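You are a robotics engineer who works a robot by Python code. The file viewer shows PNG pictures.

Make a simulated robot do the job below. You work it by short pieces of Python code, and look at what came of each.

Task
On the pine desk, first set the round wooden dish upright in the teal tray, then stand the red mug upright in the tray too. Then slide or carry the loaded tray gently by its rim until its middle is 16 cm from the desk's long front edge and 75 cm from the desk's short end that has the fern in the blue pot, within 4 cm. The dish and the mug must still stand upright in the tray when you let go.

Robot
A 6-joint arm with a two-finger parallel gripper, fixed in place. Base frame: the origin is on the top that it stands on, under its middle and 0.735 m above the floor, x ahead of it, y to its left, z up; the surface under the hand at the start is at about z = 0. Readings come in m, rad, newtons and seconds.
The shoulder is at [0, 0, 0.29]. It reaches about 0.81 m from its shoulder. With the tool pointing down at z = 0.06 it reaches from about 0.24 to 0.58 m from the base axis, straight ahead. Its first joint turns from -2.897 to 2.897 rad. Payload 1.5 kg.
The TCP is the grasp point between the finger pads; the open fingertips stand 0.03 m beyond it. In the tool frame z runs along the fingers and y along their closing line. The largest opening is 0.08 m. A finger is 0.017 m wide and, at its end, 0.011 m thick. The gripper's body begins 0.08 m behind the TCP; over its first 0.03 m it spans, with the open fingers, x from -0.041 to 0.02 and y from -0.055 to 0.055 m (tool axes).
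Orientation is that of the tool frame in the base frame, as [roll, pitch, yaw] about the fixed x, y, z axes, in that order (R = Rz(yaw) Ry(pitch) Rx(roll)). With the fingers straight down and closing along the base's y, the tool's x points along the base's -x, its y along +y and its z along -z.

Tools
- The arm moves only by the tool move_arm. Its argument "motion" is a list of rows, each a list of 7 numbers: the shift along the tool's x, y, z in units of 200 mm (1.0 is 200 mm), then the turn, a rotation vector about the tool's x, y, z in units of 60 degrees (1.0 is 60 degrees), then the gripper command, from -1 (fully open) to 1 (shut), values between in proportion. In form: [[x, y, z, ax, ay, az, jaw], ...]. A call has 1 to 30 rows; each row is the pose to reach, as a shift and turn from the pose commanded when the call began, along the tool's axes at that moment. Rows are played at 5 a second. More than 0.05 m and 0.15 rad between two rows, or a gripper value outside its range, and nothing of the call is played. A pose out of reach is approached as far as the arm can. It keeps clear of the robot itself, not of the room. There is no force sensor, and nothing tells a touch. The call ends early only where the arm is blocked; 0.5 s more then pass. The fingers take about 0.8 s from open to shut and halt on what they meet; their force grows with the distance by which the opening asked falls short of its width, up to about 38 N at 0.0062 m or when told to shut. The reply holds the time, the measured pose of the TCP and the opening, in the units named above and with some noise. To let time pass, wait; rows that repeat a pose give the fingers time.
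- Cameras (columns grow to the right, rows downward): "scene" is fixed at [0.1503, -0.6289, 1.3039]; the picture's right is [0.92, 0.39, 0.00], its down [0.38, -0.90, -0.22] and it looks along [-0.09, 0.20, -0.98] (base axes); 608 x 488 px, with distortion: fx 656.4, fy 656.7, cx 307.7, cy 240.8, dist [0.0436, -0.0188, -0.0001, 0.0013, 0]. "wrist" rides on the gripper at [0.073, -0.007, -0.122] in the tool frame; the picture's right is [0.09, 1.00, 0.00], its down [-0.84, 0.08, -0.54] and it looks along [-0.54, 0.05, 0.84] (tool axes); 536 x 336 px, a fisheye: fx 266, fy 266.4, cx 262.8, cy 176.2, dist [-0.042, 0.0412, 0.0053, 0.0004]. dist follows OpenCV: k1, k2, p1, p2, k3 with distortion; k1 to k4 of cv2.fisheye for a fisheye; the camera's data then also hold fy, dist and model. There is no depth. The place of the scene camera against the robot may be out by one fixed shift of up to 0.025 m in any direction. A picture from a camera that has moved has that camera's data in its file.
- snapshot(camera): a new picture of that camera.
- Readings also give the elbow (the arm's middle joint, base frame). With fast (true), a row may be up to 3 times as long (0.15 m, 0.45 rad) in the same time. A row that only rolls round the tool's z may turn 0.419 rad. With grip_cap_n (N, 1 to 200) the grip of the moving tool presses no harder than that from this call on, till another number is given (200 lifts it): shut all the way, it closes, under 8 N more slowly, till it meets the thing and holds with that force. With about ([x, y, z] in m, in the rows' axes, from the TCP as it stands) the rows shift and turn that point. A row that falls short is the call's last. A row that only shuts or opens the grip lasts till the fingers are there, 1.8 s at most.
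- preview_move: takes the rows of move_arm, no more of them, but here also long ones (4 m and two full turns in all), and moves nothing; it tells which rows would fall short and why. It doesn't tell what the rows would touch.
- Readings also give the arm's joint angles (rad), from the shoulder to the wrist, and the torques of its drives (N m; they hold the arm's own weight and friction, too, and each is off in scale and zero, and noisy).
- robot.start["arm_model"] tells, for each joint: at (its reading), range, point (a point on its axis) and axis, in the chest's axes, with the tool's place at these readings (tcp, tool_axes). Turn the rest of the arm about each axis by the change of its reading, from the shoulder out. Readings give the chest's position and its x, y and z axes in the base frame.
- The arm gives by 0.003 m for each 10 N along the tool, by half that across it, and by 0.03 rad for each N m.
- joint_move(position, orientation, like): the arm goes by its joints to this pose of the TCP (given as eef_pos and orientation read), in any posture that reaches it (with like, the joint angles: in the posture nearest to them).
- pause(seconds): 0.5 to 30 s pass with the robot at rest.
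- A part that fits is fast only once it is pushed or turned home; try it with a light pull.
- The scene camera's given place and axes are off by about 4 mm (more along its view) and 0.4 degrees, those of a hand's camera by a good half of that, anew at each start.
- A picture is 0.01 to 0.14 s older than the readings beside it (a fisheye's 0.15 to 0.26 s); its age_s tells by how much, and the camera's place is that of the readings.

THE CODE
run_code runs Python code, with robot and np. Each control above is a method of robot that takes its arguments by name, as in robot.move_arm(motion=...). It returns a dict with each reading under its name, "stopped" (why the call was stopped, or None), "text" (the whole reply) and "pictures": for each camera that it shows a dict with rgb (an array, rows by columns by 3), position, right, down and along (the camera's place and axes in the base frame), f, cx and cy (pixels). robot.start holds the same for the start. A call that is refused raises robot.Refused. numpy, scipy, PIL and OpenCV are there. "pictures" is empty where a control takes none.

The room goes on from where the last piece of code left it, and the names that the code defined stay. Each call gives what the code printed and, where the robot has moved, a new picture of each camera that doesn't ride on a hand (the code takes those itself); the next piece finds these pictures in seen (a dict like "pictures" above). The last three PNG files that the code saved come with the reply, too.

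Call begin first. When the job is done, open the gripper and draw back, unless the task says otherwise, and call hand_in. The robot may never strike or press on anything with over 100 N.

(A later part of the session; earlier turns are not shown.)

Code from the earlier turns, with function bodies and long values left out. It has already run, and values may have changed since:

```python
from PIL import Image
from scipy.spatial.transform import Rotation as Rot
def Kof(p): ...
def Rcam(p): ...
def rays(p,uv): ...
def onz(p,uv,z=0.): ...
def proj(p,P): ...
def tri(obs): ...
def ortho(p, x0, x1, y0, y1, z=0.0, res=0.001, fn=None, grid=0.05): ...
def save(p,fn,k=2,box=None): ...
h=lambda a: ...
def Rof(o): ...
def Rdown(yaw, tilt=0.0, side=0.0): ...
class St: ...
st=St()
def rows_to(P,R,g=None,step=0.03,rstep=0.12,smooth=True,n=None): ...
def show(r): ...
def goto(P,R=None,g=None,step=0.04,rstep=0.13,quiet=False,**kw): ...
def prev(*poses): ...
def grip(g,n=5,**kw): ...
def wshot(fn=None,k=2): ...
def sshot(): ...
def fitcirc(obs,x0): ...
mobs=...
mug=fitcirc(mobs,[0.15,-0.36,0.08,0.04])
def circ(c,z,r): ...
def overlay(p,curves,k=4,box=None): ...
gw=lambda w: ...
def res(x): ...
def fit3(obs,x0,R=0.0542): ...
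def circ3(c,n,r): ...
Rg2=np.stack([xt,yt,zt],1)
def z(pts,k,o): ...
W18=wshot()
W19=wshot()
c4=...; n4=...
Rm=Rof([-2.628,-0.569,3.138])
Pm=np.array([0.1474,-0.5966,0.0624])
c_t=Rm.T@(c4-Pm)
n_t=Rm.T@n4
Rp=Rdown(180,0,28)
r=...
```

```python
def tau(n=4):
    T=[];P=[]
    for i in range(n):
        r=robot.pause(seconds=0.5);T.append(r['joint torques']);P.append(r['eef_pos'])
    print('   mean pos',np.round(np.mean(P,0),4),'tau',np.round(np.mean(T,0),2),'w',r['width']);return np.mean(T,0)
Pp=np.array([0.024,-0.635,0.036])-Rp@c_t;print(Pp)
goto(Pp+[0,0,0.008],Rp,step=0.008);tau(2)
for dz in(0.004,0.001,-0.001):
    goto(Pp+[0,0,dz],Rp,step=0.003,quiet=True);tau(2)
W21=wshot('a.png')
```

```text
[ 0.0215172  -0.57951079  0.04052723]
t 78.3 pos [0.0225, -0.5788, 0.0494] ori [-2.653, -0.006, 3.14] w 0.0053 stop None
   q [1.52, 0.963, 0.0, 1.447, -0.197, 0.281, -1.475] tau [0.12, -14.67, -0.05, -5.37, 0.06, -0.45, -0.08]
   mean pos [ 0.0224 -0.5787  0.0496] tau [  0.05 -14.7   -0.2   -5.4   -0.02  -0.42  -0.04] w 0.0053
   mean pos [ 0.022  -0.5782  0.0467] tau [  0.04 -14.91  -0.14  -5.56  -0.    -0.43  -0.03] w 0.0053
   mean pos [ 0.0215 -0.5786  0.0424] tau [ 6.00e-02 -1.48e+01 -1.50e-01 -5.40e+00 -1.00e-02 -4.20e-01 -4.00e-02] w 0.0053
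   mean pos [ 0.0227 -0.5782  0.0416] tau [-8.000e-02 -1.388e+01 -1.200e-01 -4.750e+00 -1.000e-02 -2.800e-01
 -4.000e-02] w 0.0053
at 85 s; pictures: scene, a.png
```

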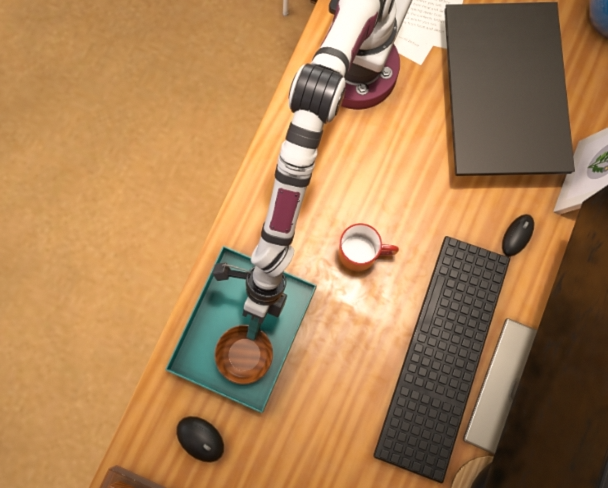

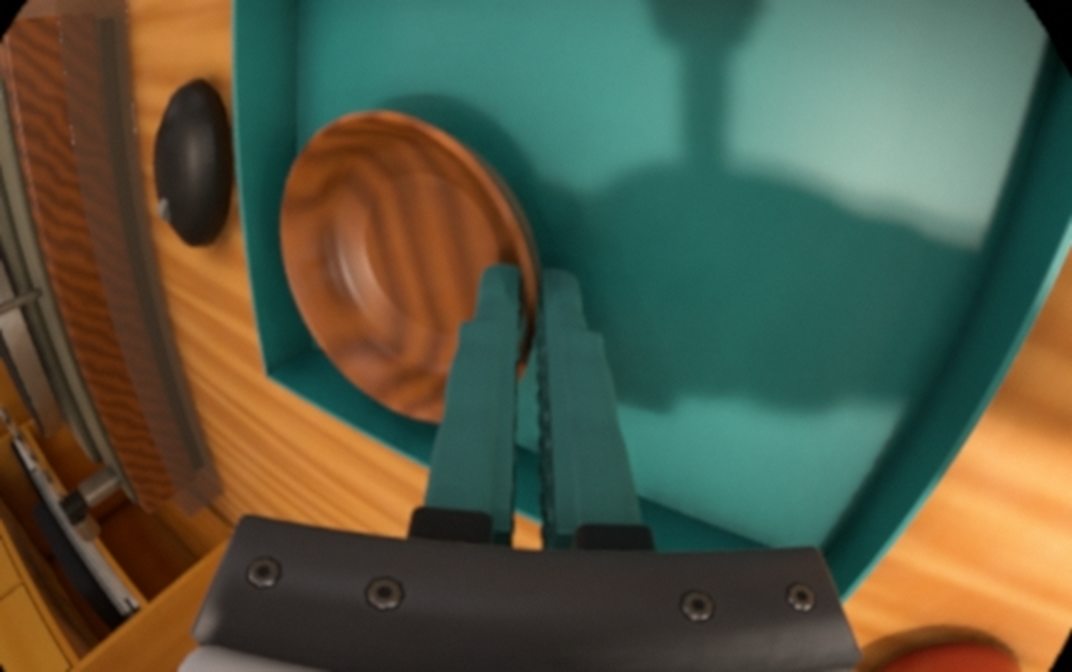

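```python
grip(gw(0.016),5)
goto(st.p-Rp[:,2]*0.035+[0,0,0.002],Rp,step=0.008)
goto(st.p+[0,0.02,0.08],Rp,g=gw(0.035),step=0.03,quiet=True)
goto([0.02,-0.52,0.19],Rdown(185,10,0))
W22=wshot('a.png')
goto([0.115,-0.375,0.18],Rdown(200,0,0))
W23=wshot()
Image.fromarray(overlay(W23,[circ(mug,mug[2],mug[3])],2)).save('b.png')
```

```text
t 86.4 pos [0.0227, -0.5781, 0.0416] ori [-2.648, -0.005, 3.14] w 0.0156 stop None
   q [1.52, 0.984, 0.0, 1.44, -0.201, 0.262, -1.463] tau [-0.04, -14.36, -0.25, -5.13, -0.01, -0.37, -0.02]
t 88.3 pos [0.0226, -0.5619, 0.0743] ori [-2.648, -0.005, 3.14] w 0.0156 stop None
   q [1.518, 0.864, 0.0, 1.55, -0.202, 0.274, -1.464] tau [0.23, -13.85, -0.25, -4.84, 0.04, -0.26, -0.07]
t 91.2 pos [0.0216, -0.5185, 0.1931] ori [-3.137, -0.177, -3.059] w 0.0354 stop None
   q [1.454, 0.831, 0.0, 1.049, -0.627, 1.508, -1.918] tau [-0.13, -13.63, -0.11, -5.9, -0.2, -0.08, 0.0]
t 93.4 pos [0.1163, -0.3729, 0.1809] ori [-3.136, -0.007, -2.801] w 0.0354 stop None
   q [1.264, 0.417, 0.0, 1.806, -0.297, 1.066, -1.885] tau [0.32, -9.49, -0.21, -5.56, 0.09, 0.03, -0.05]
at 94 s; pictures: scene, a.png, b.png
```

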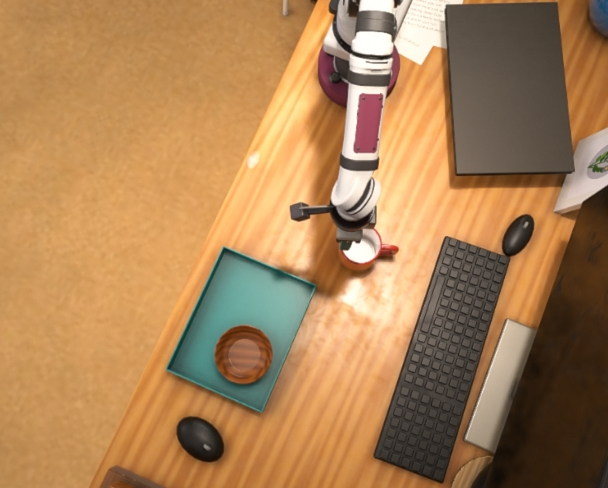

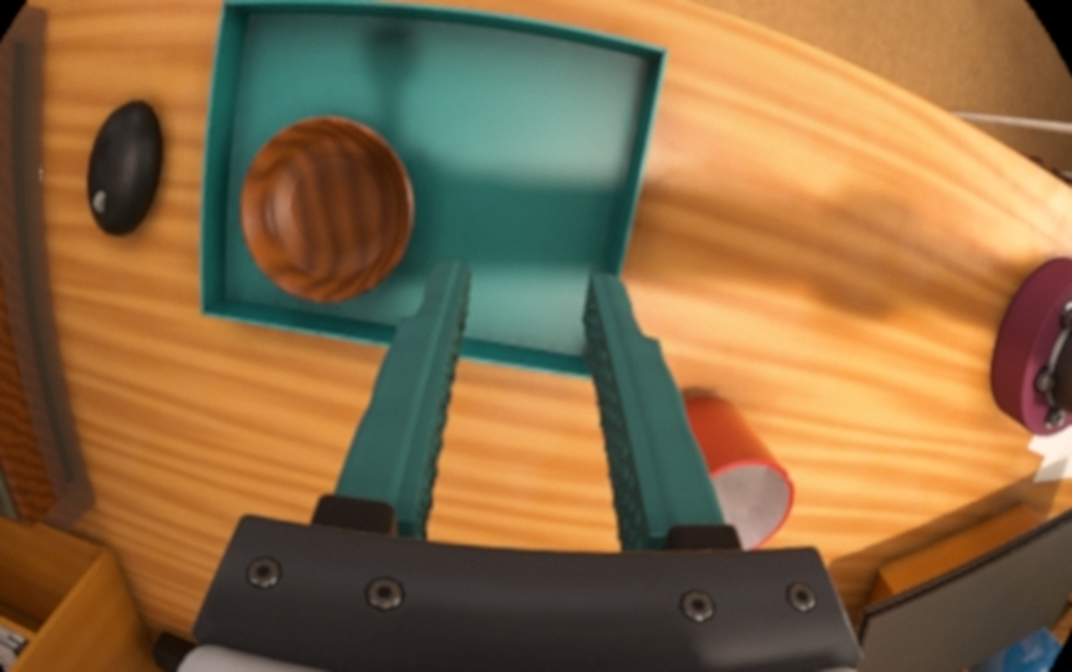

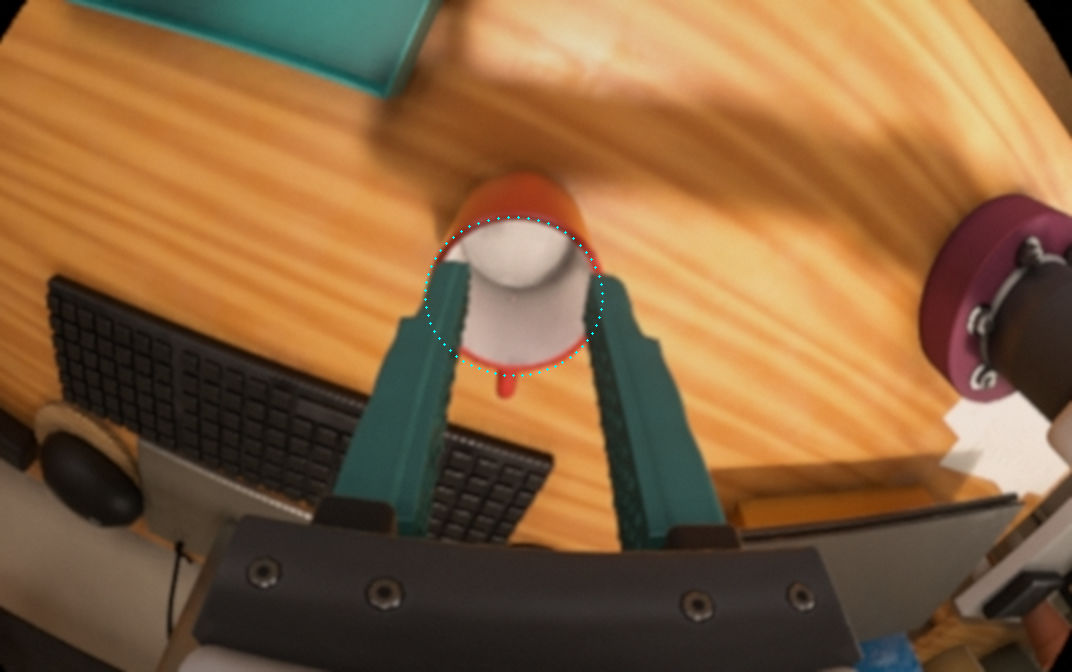

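```python
dd=fit3([(W22,h([[240,205],[265,147],[330,116],[390,145],[414,210],[392,272],[328,303],[265,275]]))],[0.024,-0.635,0.036,0,0],0.0542)
print(onz(W22,h([[224,2],[666,50],[202,314]]),0.032))
mobs2=mobs+[(W23,h([[515,215],[445,243],[585,243],[515,373],[465,358],[575,352]]))]
mug=fitcirc(mobs2,mug)
Rm_=Rdown(110)
Pm_=np.array([mug[0],mug[1],0.081])-Rm_[:,1]*0.0372; print(Pm_)
goto(Pm_+[0,0,0.06],Rm_,g=gw(0.03))
W24=wshot()
Image.fromarray(overlay(W24,[circ(mug,mug[2],mug[3]),np.array([Pm_+[0,0,t] for t in np.linspace(-0.03,0.03,13)])],2)).save('b.png')
```

```text
[ 0.0235 -0.6343  0.0346] [-0.042  0.009  0.999] tilt 2.4726237551569366 rms 0.0003283598671293226
[[-0.0986985  -0.71769814  0.032     ]
 [-0.09713516 -0.46083189  0.032     ]
 [ 0.0988882  -0.72013448  0.032     ]]
[ 0.1505 -0.3639  0.0927  0.0392] rms 0.0013
[ 0.11549365 -0.3766182   0.081     ]
t 98.1 pos [0.1176, -0.3739, 0.1417] ori [-3.137, -0.001, 1.917] w 0.0292 stop None
   q [1.265, 0.501, 0.0, 1.836, -0.257, 0.939, -0.284] tau [0.13, -11.0, -0.22, -4.57, 0.06, 0.01, -0.06]
at 99 s; pictures: scene, b.png
```

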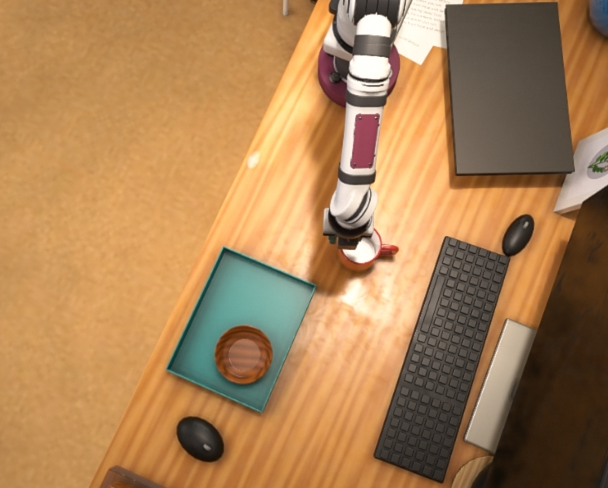

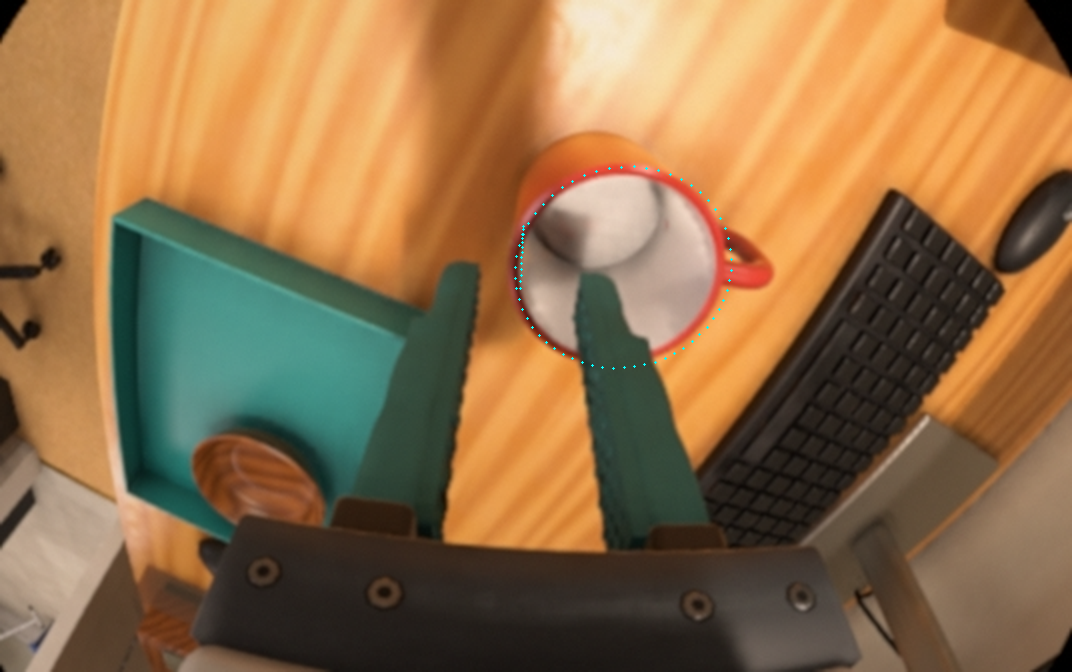

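```python
def sync(n=2):
    P=[];Q=[]
    for i in range(n):
        r=robot.pause(seconds=0.5);P.append(r['eef_pos']);Q.append(r['orientation'])
    st.p=np.mean(P,0);st.R=Rot.from_euler('xyz',Q).mean().as_matrix()
mobs3=mobs2+[(W24,h([[514,270],[535,205],[615,163],[690,190],[725,262],[700,328],[660,355],[560,352],[525,318]]))]
mug=fitcirc(mobs3,mug)
sync()
Pm_=np.array([mug[0],mug[1],0.079])-Rm_[:,1]*(mug[3]-0.0025); print(Pm_)
goto(Pm_+[0,0,0.045],Rm_,quiet=True)
goto(Pm_,Rm_,step=0.012);t0=tau(2)
W25=wshot()
grip(1,7)
W26=wshot()
Image.fromarray(np.vstack([overlay(W,[circ(mug,mug[2],mug[3])],2) for W in(W25,W26)])).save('a.png')
```

```text
[ 0.1498 -0.364   0.093   0.039 ] rms 0.0013
[ 0.11545322 -0.37646485  0.079     ]
t 101.7 pos [0.1151, -0.3779, 0.0797] ori [-3.137, -0.001, 1.919] w 0.0292 stop None
   q [1.272, 0.644, 0.0, 1.859, -0.201, 0.742, -0.234] tau [-0.05, -11.48, -0.22, -3.92, 0.08, -0.03, 0.03]
   mean pos [ 0.115  -0.3779  0.0799] tau [-1.600e-01 -1.117e+01 -2.100e-01 -4.270e+00  0.000e+00  4.000e-02
 -1.000e-02] w 0.0292
t 105.2 pos [0.1144, -0.3785, 0.0808] ori [3.131, 0.002, 1.922] w 0.0056 stop None
   q [1.283, 0.642, 0.0, 1.859, -0.173, 0.742, -0.271] tau [0.38, -10.25, -0.25, -4.2, -0.34, -0.16, 0.09]
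at 106 s; pictures: scene, a.png
```

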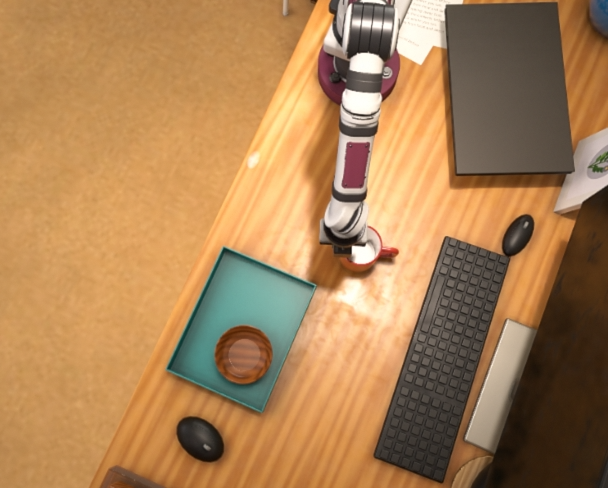

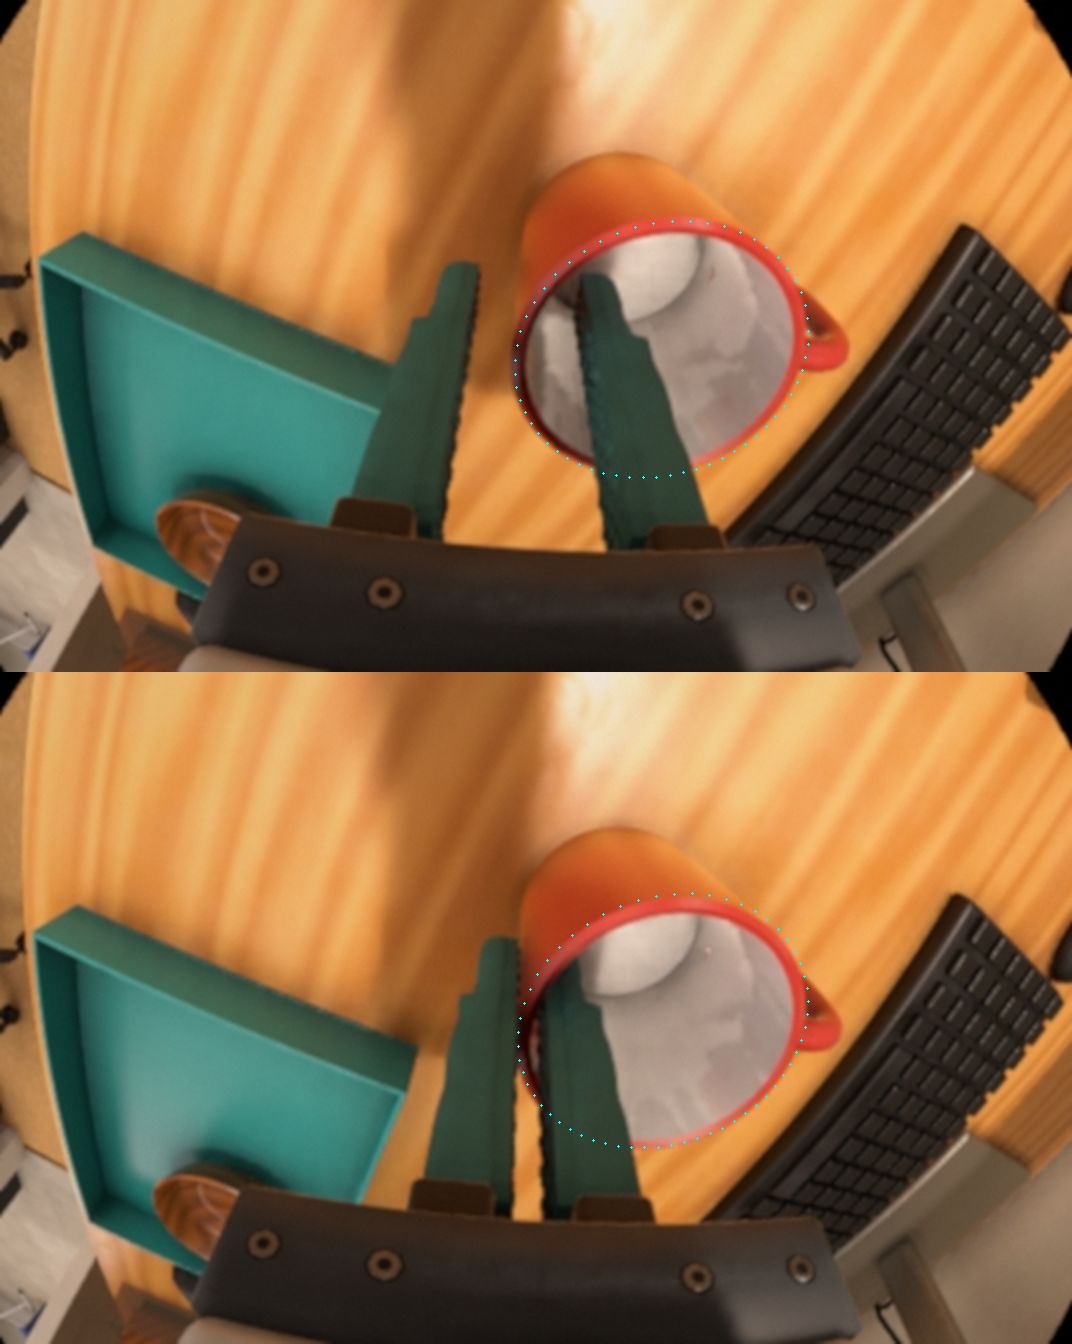

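```python
goto(Pm_+[0,0,0.012],Rm_,step=0.005)
W27=wshot();tau(4);W28=wshot()
Image.fromarray(np.vstack([overlay(W,[circ(mug,mug[2]+0.012,mug[3])],2) for W in(W27,W28)])).save('a.png')
```

```text
t 106.8 pos [0.1144, -0.379, 0.0913] ori [-3.141, 0.001, 1.92] w 0.0056 stop None
   q [1.276, 0.618, 0.0, 1.854, -0.202, 0.777, -0.255] tau [-0.19, -12.21, -0.12, -5.52, 0.08, 0.11, 0.04]
   mean pos [ 0.1143 -0.3791  0.0914] tau [  0.02 -12.52  -0.16  -5.09   0.13   0.06  -0.02] w 0.0056
at 110 s; pictures: scene, a.png
```

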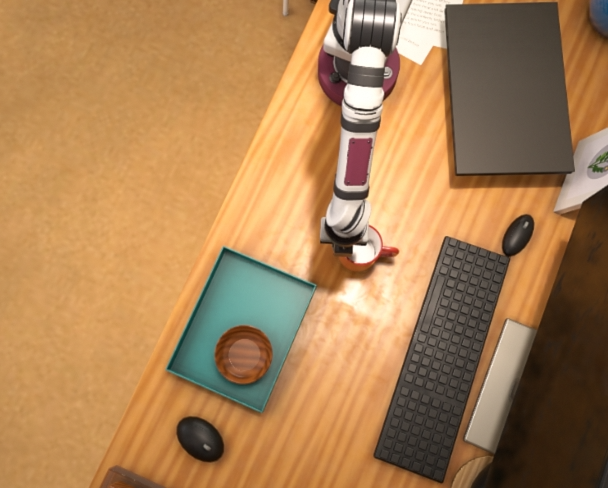

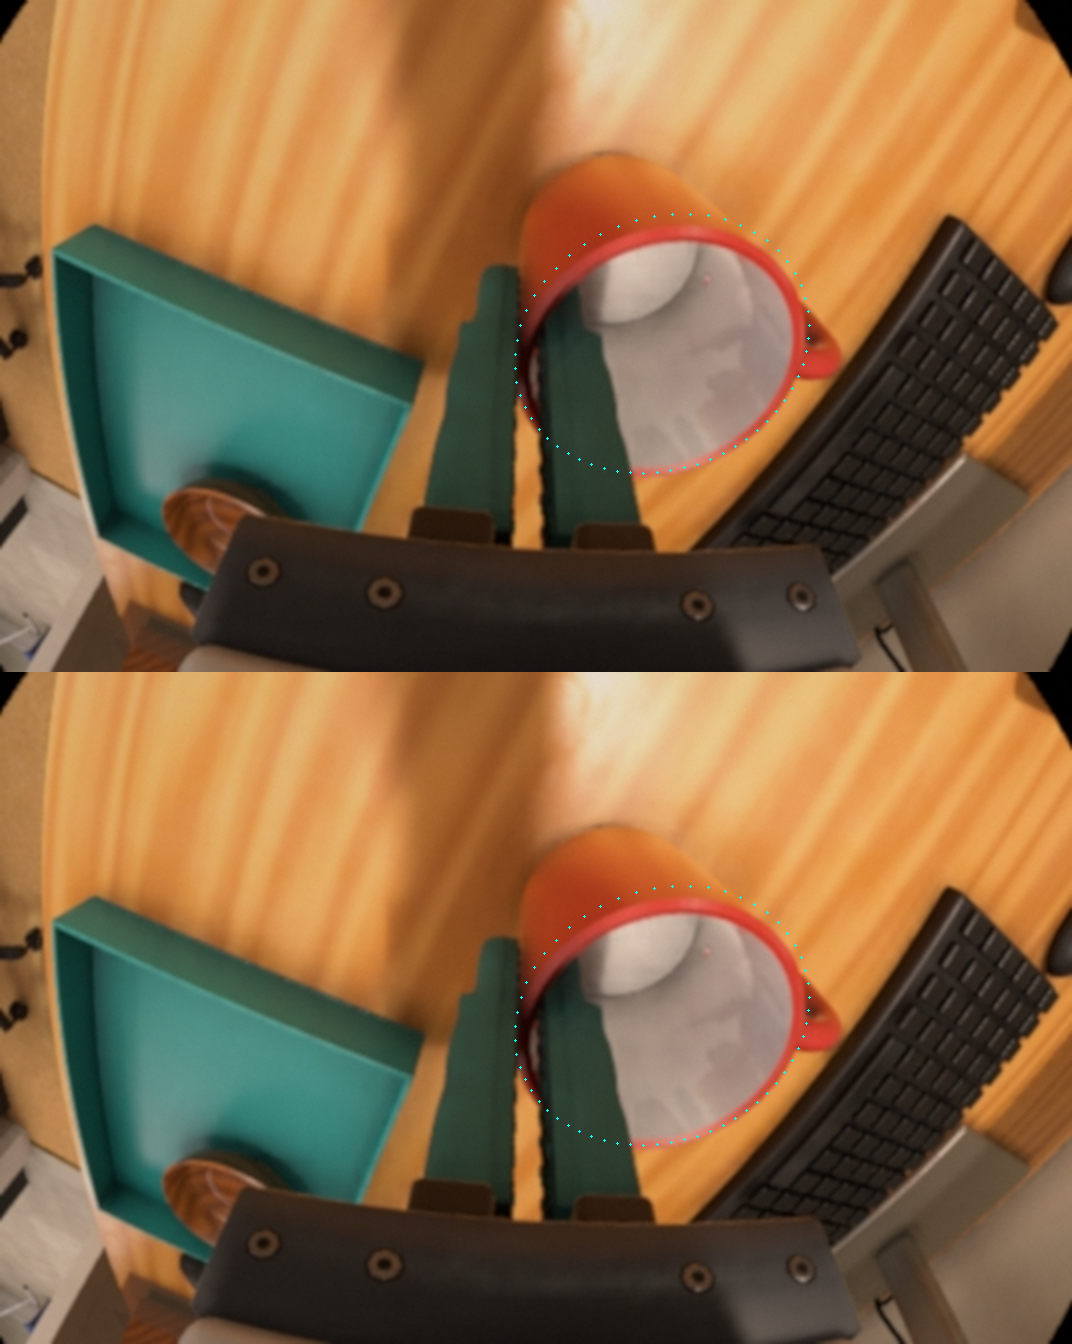

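```python
Rq=Rdown(92); Pq=np.array([-0.034,-0.538,0.079])-Rq[:,1]*0.0365
prev((Pm_+[0,0,0.048],Rm_),(Pq+[0,0,0.048],Rq),(Pq,Rq))
goto(np.array([0.085,-0.39,0.091]),Rm_,step=0.008,quiet=True)
r=goto(np.array([0.08,-0.395,0.127]),Rm_,step=0.008)
if r['width']>0.003: r=goto(Pq+[0,0,0.048],Rq,step=0.012,rstep=0.04)
W29=wshot('a.png');tau(2)
```

```text
every row is in reach
t 113.3 pos [0.0796, -0.3964, 0.1272] ori [-3.141, 0.001, 1.92] w 0.0056 stop None
   q [1.374, 0.56, 0.0, 1.792, -0.244, 0.92, -0.394] tau [0.1, -12.05, -0.25, -5.95, 0.06, 0.1, -0.02]
t 119.0 pos [-0.0713, -0.5399, 0.1272] ori [3.138, 0.005, 1.606] w 0.0056 stop None
   q [1.703, 1.018, 0.0, 0.913, -0.407, 1.429, -0.578] tau [-0.26, -17.64, -0.12, -6.6, 0.14, 0.05, 0.03]
   mean pos [-0.071  -0.5399  0.1272] tau [  0.02 -17.08  -0.12  -6.9    0.17   0.08  -0.02] w 0.0056
at 121 s; pictures: scene, a.png
```

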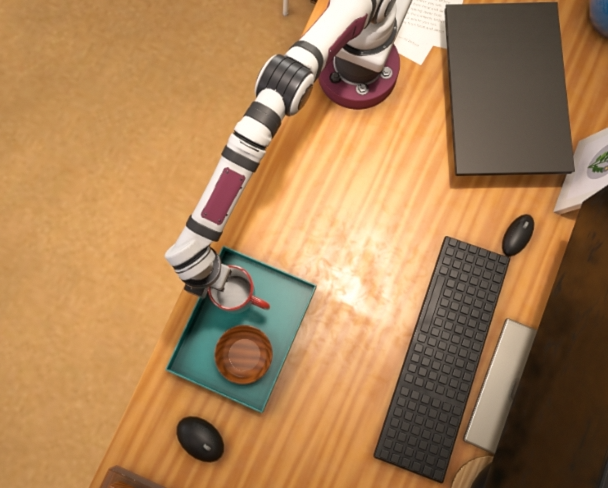

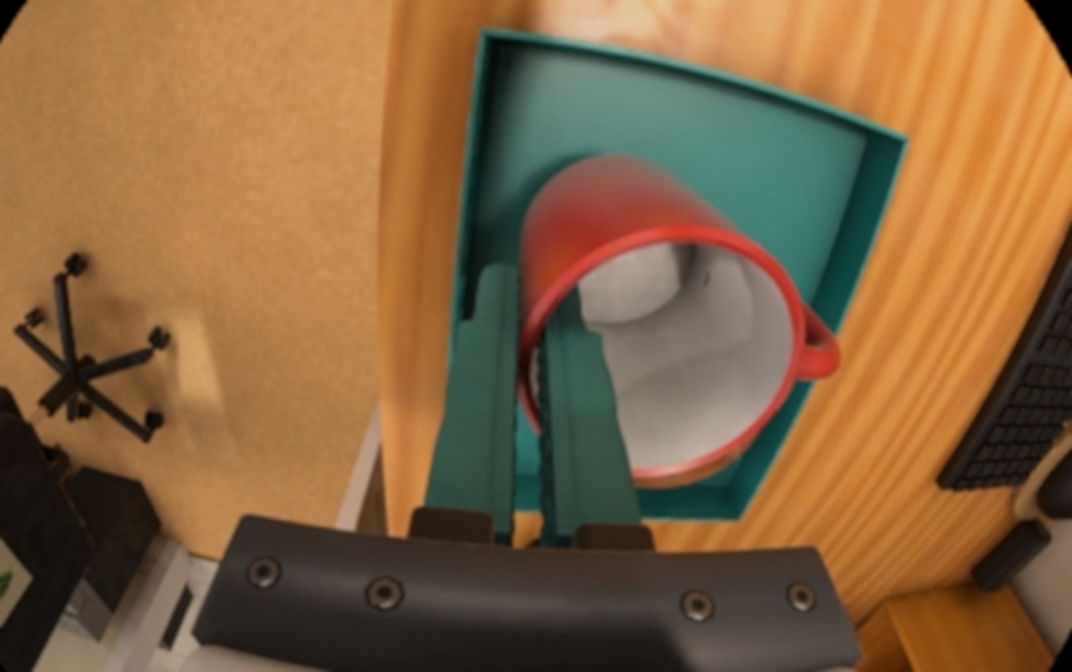

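```python
goto(Pq+[0,0,0.014],Rq,step=0.008);tb=tau(2)
for dz in(0.009,0.007,0.005,0.0035,0.002):
    goto(Pq+[0,0,dz],Rq,step=0.003,quiet=True);t=tau(2);print(dz)
    if t[1]-tb[1]>1.2: break
W30=wshot('a.png')
```

```text
t 122.2 pos [-0.0727, -0.5415, 0.092] ori [3.138, 0.005, 1.606] w 0.0056 stop None
   q [1.705, 1.072, 0.0, 0.93, -0.375, 1.34, -0.546] tau [0.14, -17.45, -0.09, -6.69, 0.26, 0.02, 0.0]
   mean pos [-0.0727 -0.5416  0.0922] tau [ -0.02 -17.19  -0.08  -6.78   0.16   0.1   -0.  ] w 0.0056
   mean pos [-0.0708 -0.5408  0.0884] tau [ 1.000e-02 -1.719e+01 -1.400e-01 -6.860e+00  1.600e-01  8.000e-02
 -3.000e-02] w 0.0056
0.009
   mean pos [-0.0721 -0.5399  0.0854] tau [ 1.100e-01 -1.716e+01 -1.000e-01 -6.680e+00  1.500e-01  8.000e-02
 -1.000e-02] w 0.0056
0.007
   mean pos [-0.0717 -0.5403  0.0854] tau [  0.08 -17.01  -0.16  -6.48   0.08   0.04  -0.  ] w 0.0056
0.005
   mean pos [-0.0719 -0.5403  0.0853] tau [-1.800e-01 -1.571e+01 -1.800e-01 -5.880e+00  1.600e-01  6.000e-02
 -1.000e-02] w 0.0056
0.0035
at 130 s; pictures: scene, a.png
```

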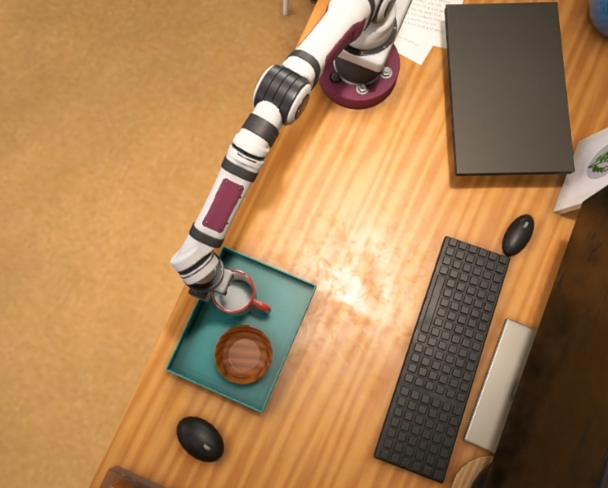

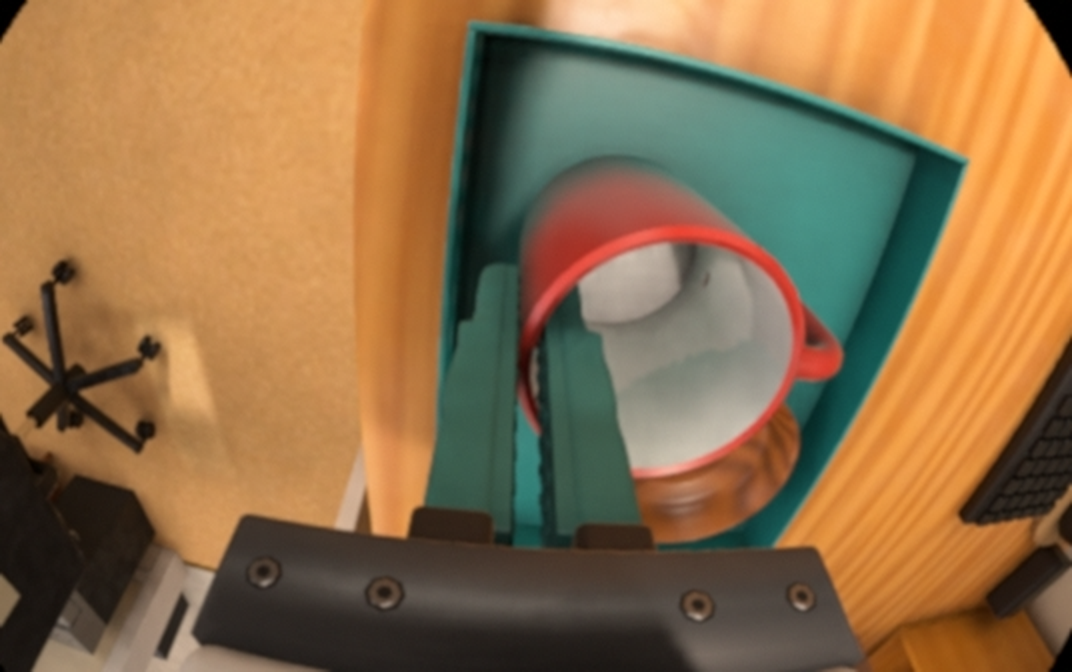

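```python
grip(gw(0.028),5)
goto(st.p+[0,0,0.075],Rq,step=0.015)
sync()
goto([0.0,-0.46,0.17],Rdown(180,0))
W31=wshot()
print(onz(W30,h([[470,21],[968,159]]),0.032))
cs=[np.array([[x,-0.4615,0.032] for x in np.linspace(-0.099,0.101,30)]),np.array([[x,-0.7185,0.032] for x in np.linspace(-0.099,0.101,30)])]
Image.fromarray(overlay(W31,cs,2)).save('a.png')
prev(*[([0.0+0.015*(y+0.46)/0.285,y,0.042],Rdown(180)) for y in(-0.46,-0.35,-0.3,-0.27,-0.25,-0.23,-0.21,-0.19,-0.175)])
prev(*[([0.015,y,0.042],Rdown(180)) for y in(-0.43,-0.5,-0.53,-0.55,-0.57)])
```

```text
t 131.5 pos [-0.0716, -0.54, 0.0826] ori [3.135, 0.005, 1.605] w 0.0285 stop None
   q [1.705, 1.086, 0.0, 0.939, -0.361, 1.312, -0.539] tau [-0.04, -15.18, -0.19, -5.63, 0.02, 0.04, -0.01]
t 133.5 pos [-0.0715, -0.5407, 0.1577] ori [3.135, 0.005, 1.605] w 0.0285 stop None
   q [1.705, 0.986, 0.0, 0.864, -0.442, 1.531, -0.618] tau [0.15, -14.46, -0.01, -6.21, 0.04, 0.08, -0.06]
t 138.6 pos [0.0002, -0.4601, 0.1695] ori [3.138, -0.005, -3.14] w 0.0285 stop None
   q [1.569, 0.644, 0.0, 1.459, -0.344, 1.22, -1.902] tau [-0.09, -11.77, -0.06, -5.76, -0.06, 0.02, -0.06]
[[-0.09830263 -0.46142443  0.032     ]
 [ 0.10286563 -0.46269984  0.032     ]]
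would fall short: row 7, 8, 9 (row 7: joint 3 at its end (1 is at the shoulder); short by 0.012 m and 0.0 rad; no clear posture reaches the last pose from here; it does with the tool turned by [0.192, 0.192, 0.0] rad about the base axes)
every row is in reach
at 139 s; pictures: scene, a.png
```

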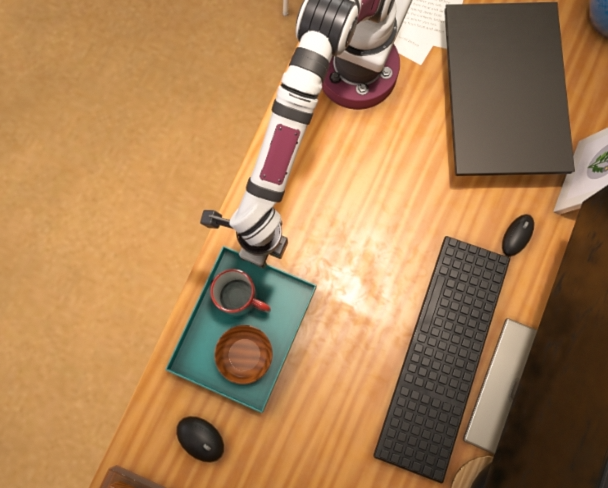

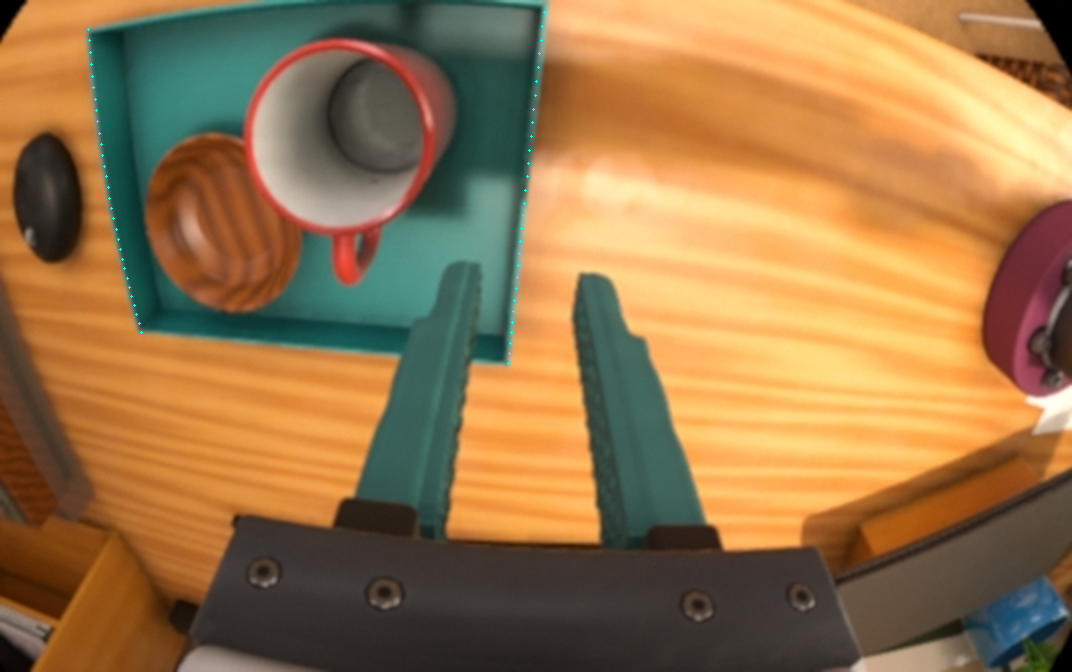

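```python
Rt=Rdown(180); sync()
goto([0.0,-0.4625,0.085],Rt,g=gw(0.024),step=0.025)
goto([0.0,-0.4625,0.041],Rt,step=0.01);tau(2)
W32=wshot()
grip(1,7,grip_cap_n=30);tau(2)
W33=wshot()
Image.fromarray(np.vstack([overlay(W,[],2) for W in(W32,W33)])).save('a.png')
```

```text
t 141.7 pos [0.0007, -0.4625, 0.0849] ori [-3.14, -0.005, -3.14] w 0.0245 stop None
   q [1.569, 0.799, 0.0, 1.515, -0.26, 0.965, -1.824] tau [0.05, -12.59, -0.11, -5.47, 0.09, -0.04, 0.01]
t 143.3 pos [-0.0001, -0.4621, 0.0406] ori [-3.14, -0.005, -3.14] w 0.0245 stop None
   q [1.569, 0.894, 0.0, 1.518, -0.227, 0.848, -1.789] tau [0.0, -13.35, -0.1, -4.5, 0.07, -0.07, -0.05]
   mean pos [-2.00e-04 -4.62e-01  4.07e-02] tau [-1.400e-01 -1.334e+01 -1.300e-01 -4.570e+00  1.000e-02  2.000e-02
 -1.000e-02] w 0.0245
t 147.4 pos [-0.0001, -0.4618, 0.0406] ori [3.141, -0.003, 3.138] w 0.0025 stop None
   q [1.569, 0.894, 0.0, 1.518, -0.227, 0.85, -1.784] tau [0.11, -13.22, -0.18, -4.77, 0.33, 0.0, -0.12]
   mean pos [-1.000e-04 -4.618e-01  4.060e-02] tau [  0.02 -13.24  -0.09  -4.61  -0.24  -0.02   0.23] w 0.0025
at 149 s; pictures: scene, a.png
```

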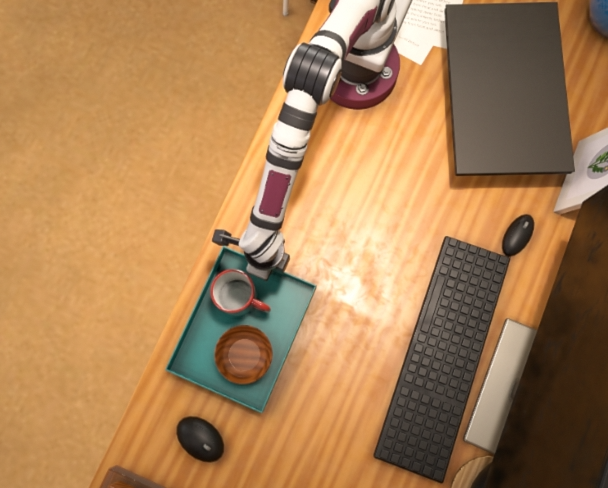

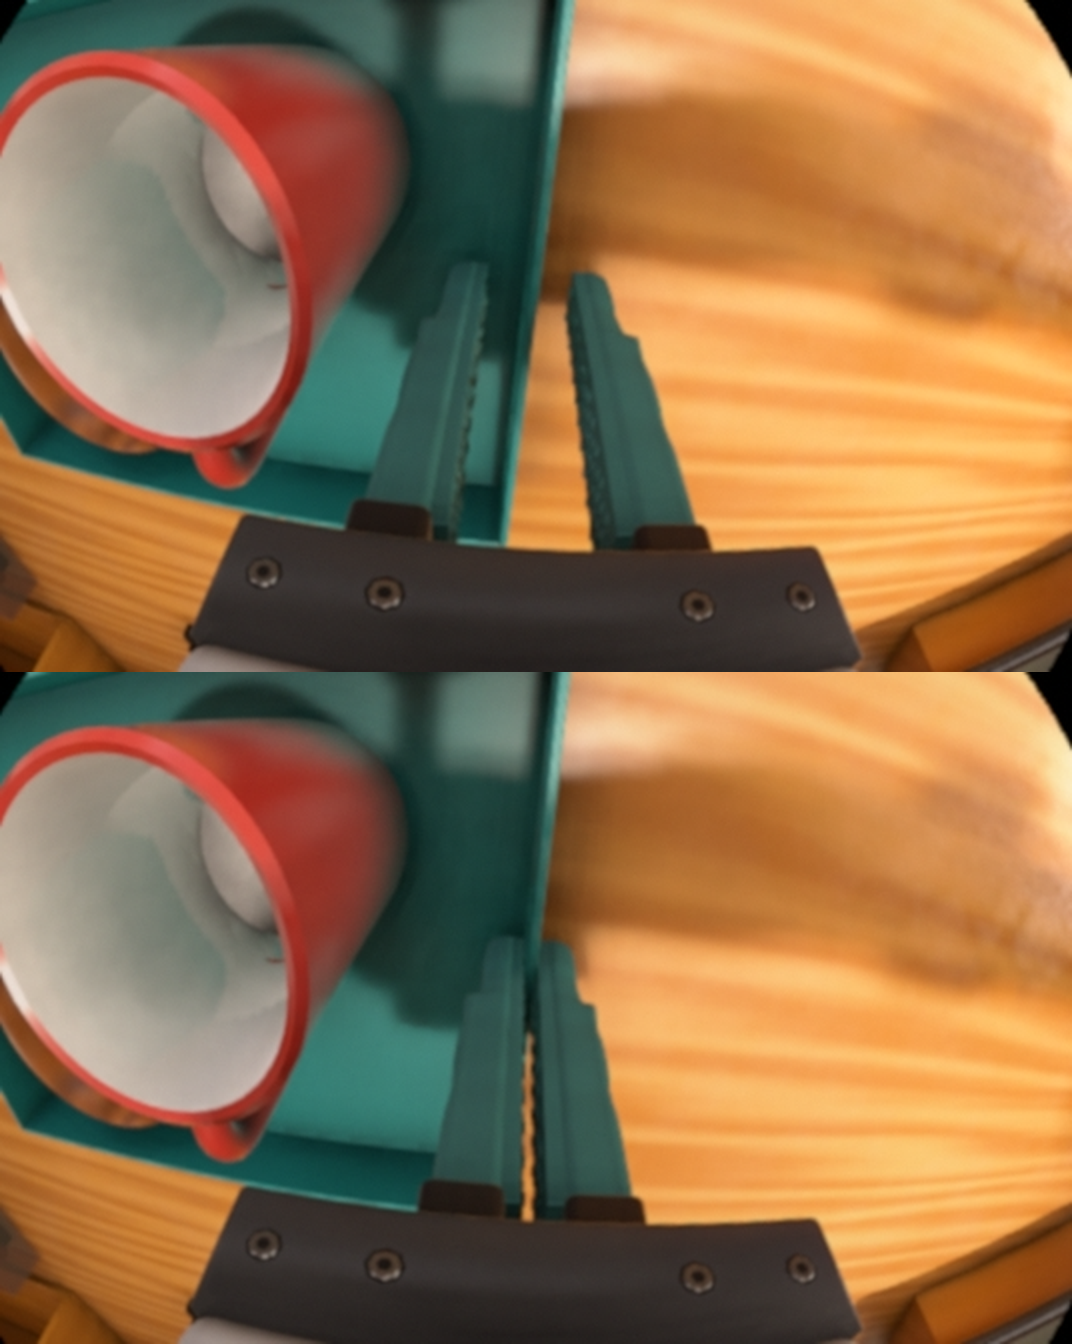

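```python
goto([0.004,-0.40,0.0418],Rt,step=0.006);tau(2)
W34=wshot('a.png')
```

```text
t 152.9 pos [0.0054, -0.3996, 0.0422] ori [3.141, -0.002, 3.135] w 0.0025 stop None
   q [1.557, 0.75, 0.0, 1.833, -0.173, 0.649, -1.712] tau [0.16, -14.0, -0.2, -4.7, 0.17, -0.2, -0.15]
   mean pos [ 0.0053 -0.3996  0.0422] tau [ -0.06 -13.68  -0.08  -4.77  -0.06  -0.04   0.11] w 0.0025
at 154 s; pictures: scene, a.png
```

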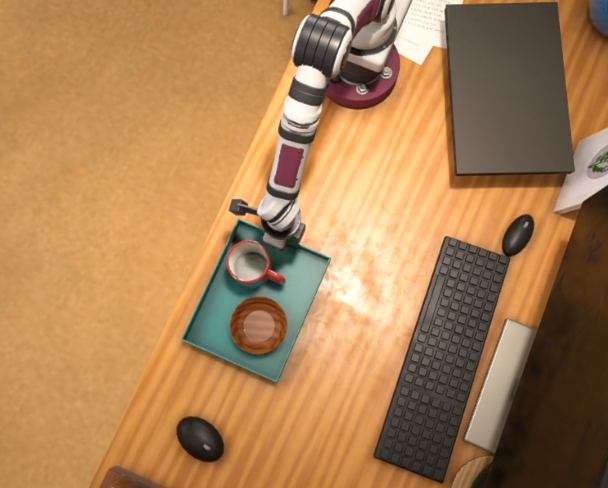

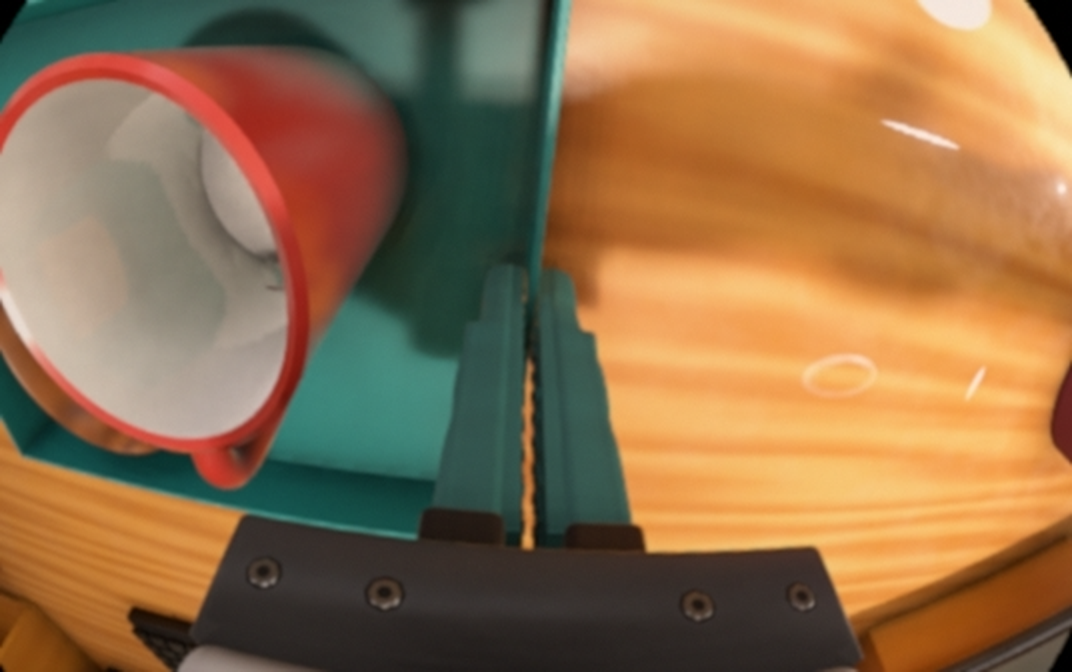

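```python
goto([0.014,-0.265,0.0418],Rt,step=0.008);tau(2)
W35=wshot('a.png')
```

```text
t 160.0 pos [0.0148, -0.2645, 0.0415] ori [-3.141, -0.002, 3.135] w 0.0025 stop None
   q [1.513, 0.525, 0.0, 2.403, -0.075, 0.246, -1.555] tau [-0.01, -9.42, -0.13, -2.96, 0.01, 0.05, 0.25]
   mean pos [ 0.0148 -0.2646  0.0415] tau [-0.08 -9.32 -0.14 -2.82  0.07 -0.01  0.08] w 0.0025
at 162 s; pictures: scene, a.png
```

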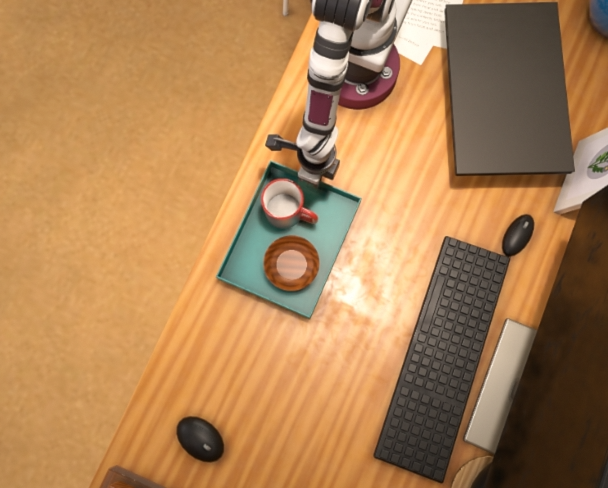

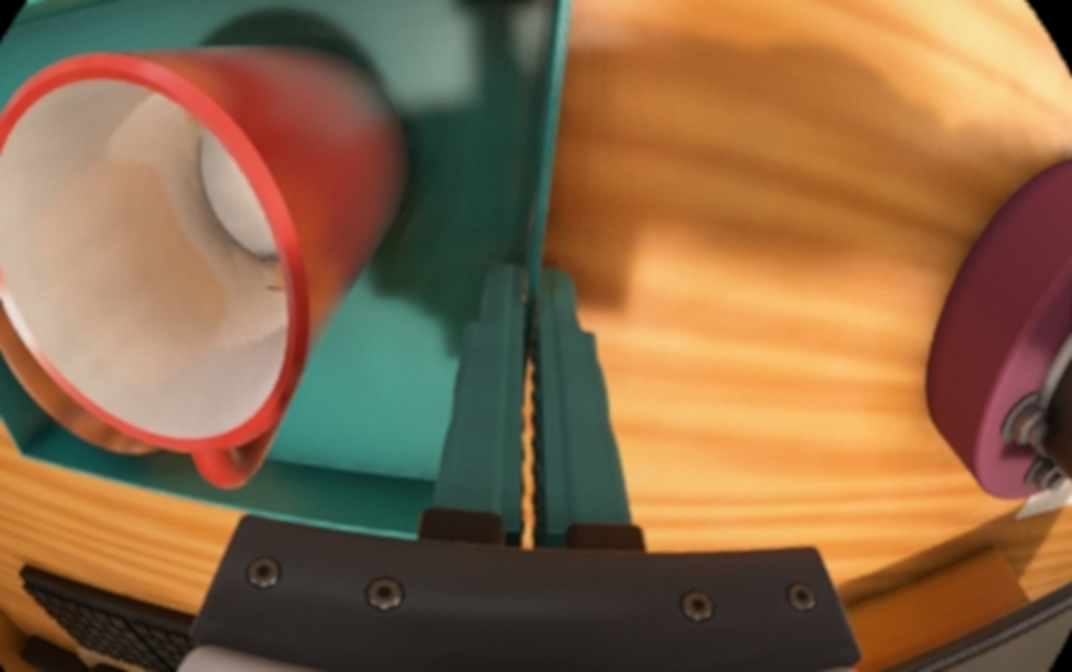

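```python
goto([0.014,-0.265,0.041],Rt,step=0.003,quiet=True)
grip(gw(0.022),5)
goto([0.014,-0.265,0.165],Rt,step=0.02)
goto([0.014,-0.521,0.165],Rt,step=0.035)
goto([0.014,-0.521,0.10],Rt,step=0.02)
W36=wshot()
cs=[np.array([[x,-0.521,0.032] for x in np.linspace(-0.085,0.115,30)])]
Image.fromarray(overlay(W36,cs,2)).save('a.png')
```

```text
t 164.0 pos [0.0148, -0.2646, 0.0413] ori [3.141, -0.002, 3.135] w 0.0224 stop None
   q [1.513, 0.527, 0.0, 2.402, -0.077, 0.248, -1.553] tau [-0.04, -8.0, -0.09, -2.3, 0.06, -0.04, 0.0]
t 166.5 pos [0.0148, -0.2633, 0.1664] ori [-3.141, -0.002, 3.135] w 0.0224 stop None
   q [1.515, 0.103, 0.0, 2.335, -0.218, 0.819, -1.716] tau [0.05, -5.53, -0.13, -4.9, 0.0, 0.08, -0.07]
t 169.1 pos [0.0153, -0.5198, 0.1665] ori [3.139, -0.002, 3.135] w 0.0224 stop None
   q [1.541, 0.867, 0.0, 1.061, -0.412, 1.438, -1.948] tau [-0.02, -14.81, -0.05, -5.7, 0.09, 0.0, 0.02]
t 170.4 pos [0.015, -0.5202, 0.0998] ori [3.14, -0.002, 3.133] w 0.0224 stop None
   q [1.543, 0.96, 0.0, 1.126, -0.344, 1.243, -1.88] tau [-0.08, -15.26, -0.24, -5.36, 0.1, -0.03, 0.03]
at 171 s; pictures: scene, a.png
```

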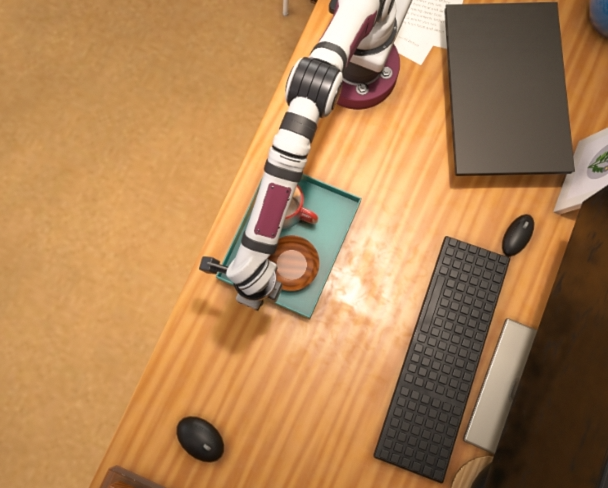

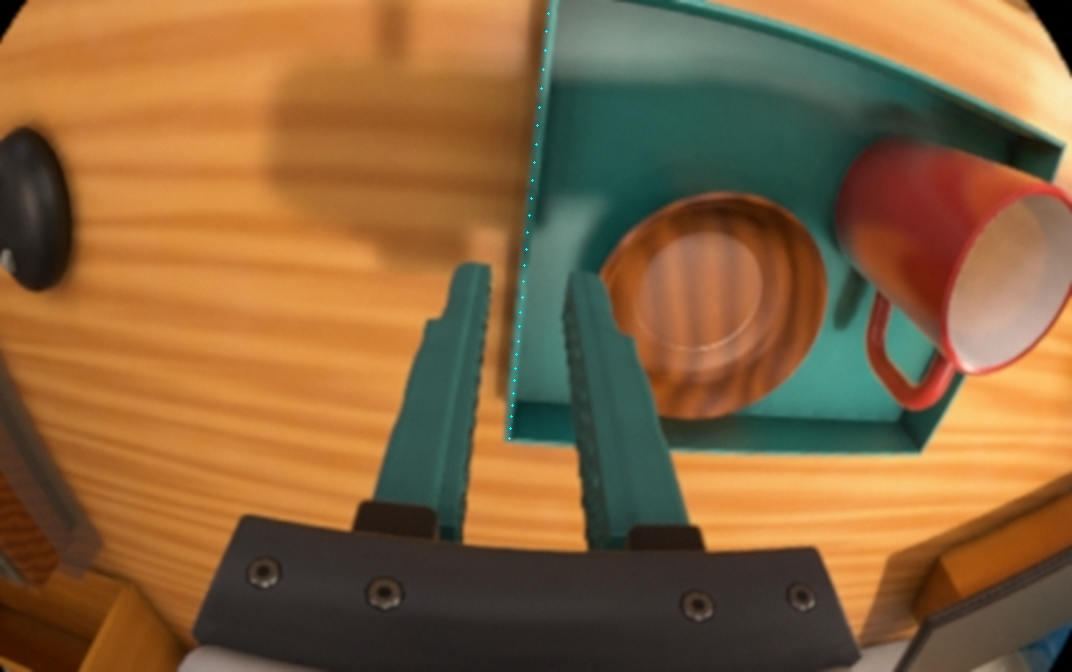

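```python
goto([0.011,-0.522,0.041],Rt,step=0.01)
r=grip(1,7)
W37=wshot()
if 0.001<r['width']<0.006:
    goto([0.011,-0.435,0.0418],Rt,step=0.006);tau(2)
W38=wshot()
Image.fromarray(np.vstack([overlay(W,[],2) for W in(W37,W38)])).save('a.png')
```

```text
t 173.1 pos [0.0111, -0.5217, 0.0421] ori [-3.139, 0.001, 3.133] w 0.0224 stop None
   q [1.55, 1.072, 0.0, 1.129, -0.297, 1.1, -1.84] tau [-0.02, -14.67, -0.1, -5.34, 0.02, -0.07, 0.02]
t 175.5 pos [0.0111, -0.5217, 0.042] ori [-3.14, 0.001, 3.133] w 0.0025 stop None
   q [1.55, 1.072, 0.0, 1.127, -0.297, 1.101, -1.84] tau [-0.07, -14.74, -0.1, -5.21, -0.17, 0.04, 0.18]
t 180.6 pos [0.0111, -0.4347, 0.0429] ori [-3.139, 0.001, 3.133] w 0.0025 stop None
   q [1.545, 0.827, 0.0, 1.662, -0.195, 0.757, -1.735] tau [-0.11, -12.88, -0.27, -4.34, -0.07, 0.25, 0.16]
   mean pos [ 0.0111 -0.4344  0.043 ] tau [  0.06 -14.16  -0.15  -4.69   0.09   0.02  -0.03] w 0.0025
at 182 s; pictures: scene, a.png
```

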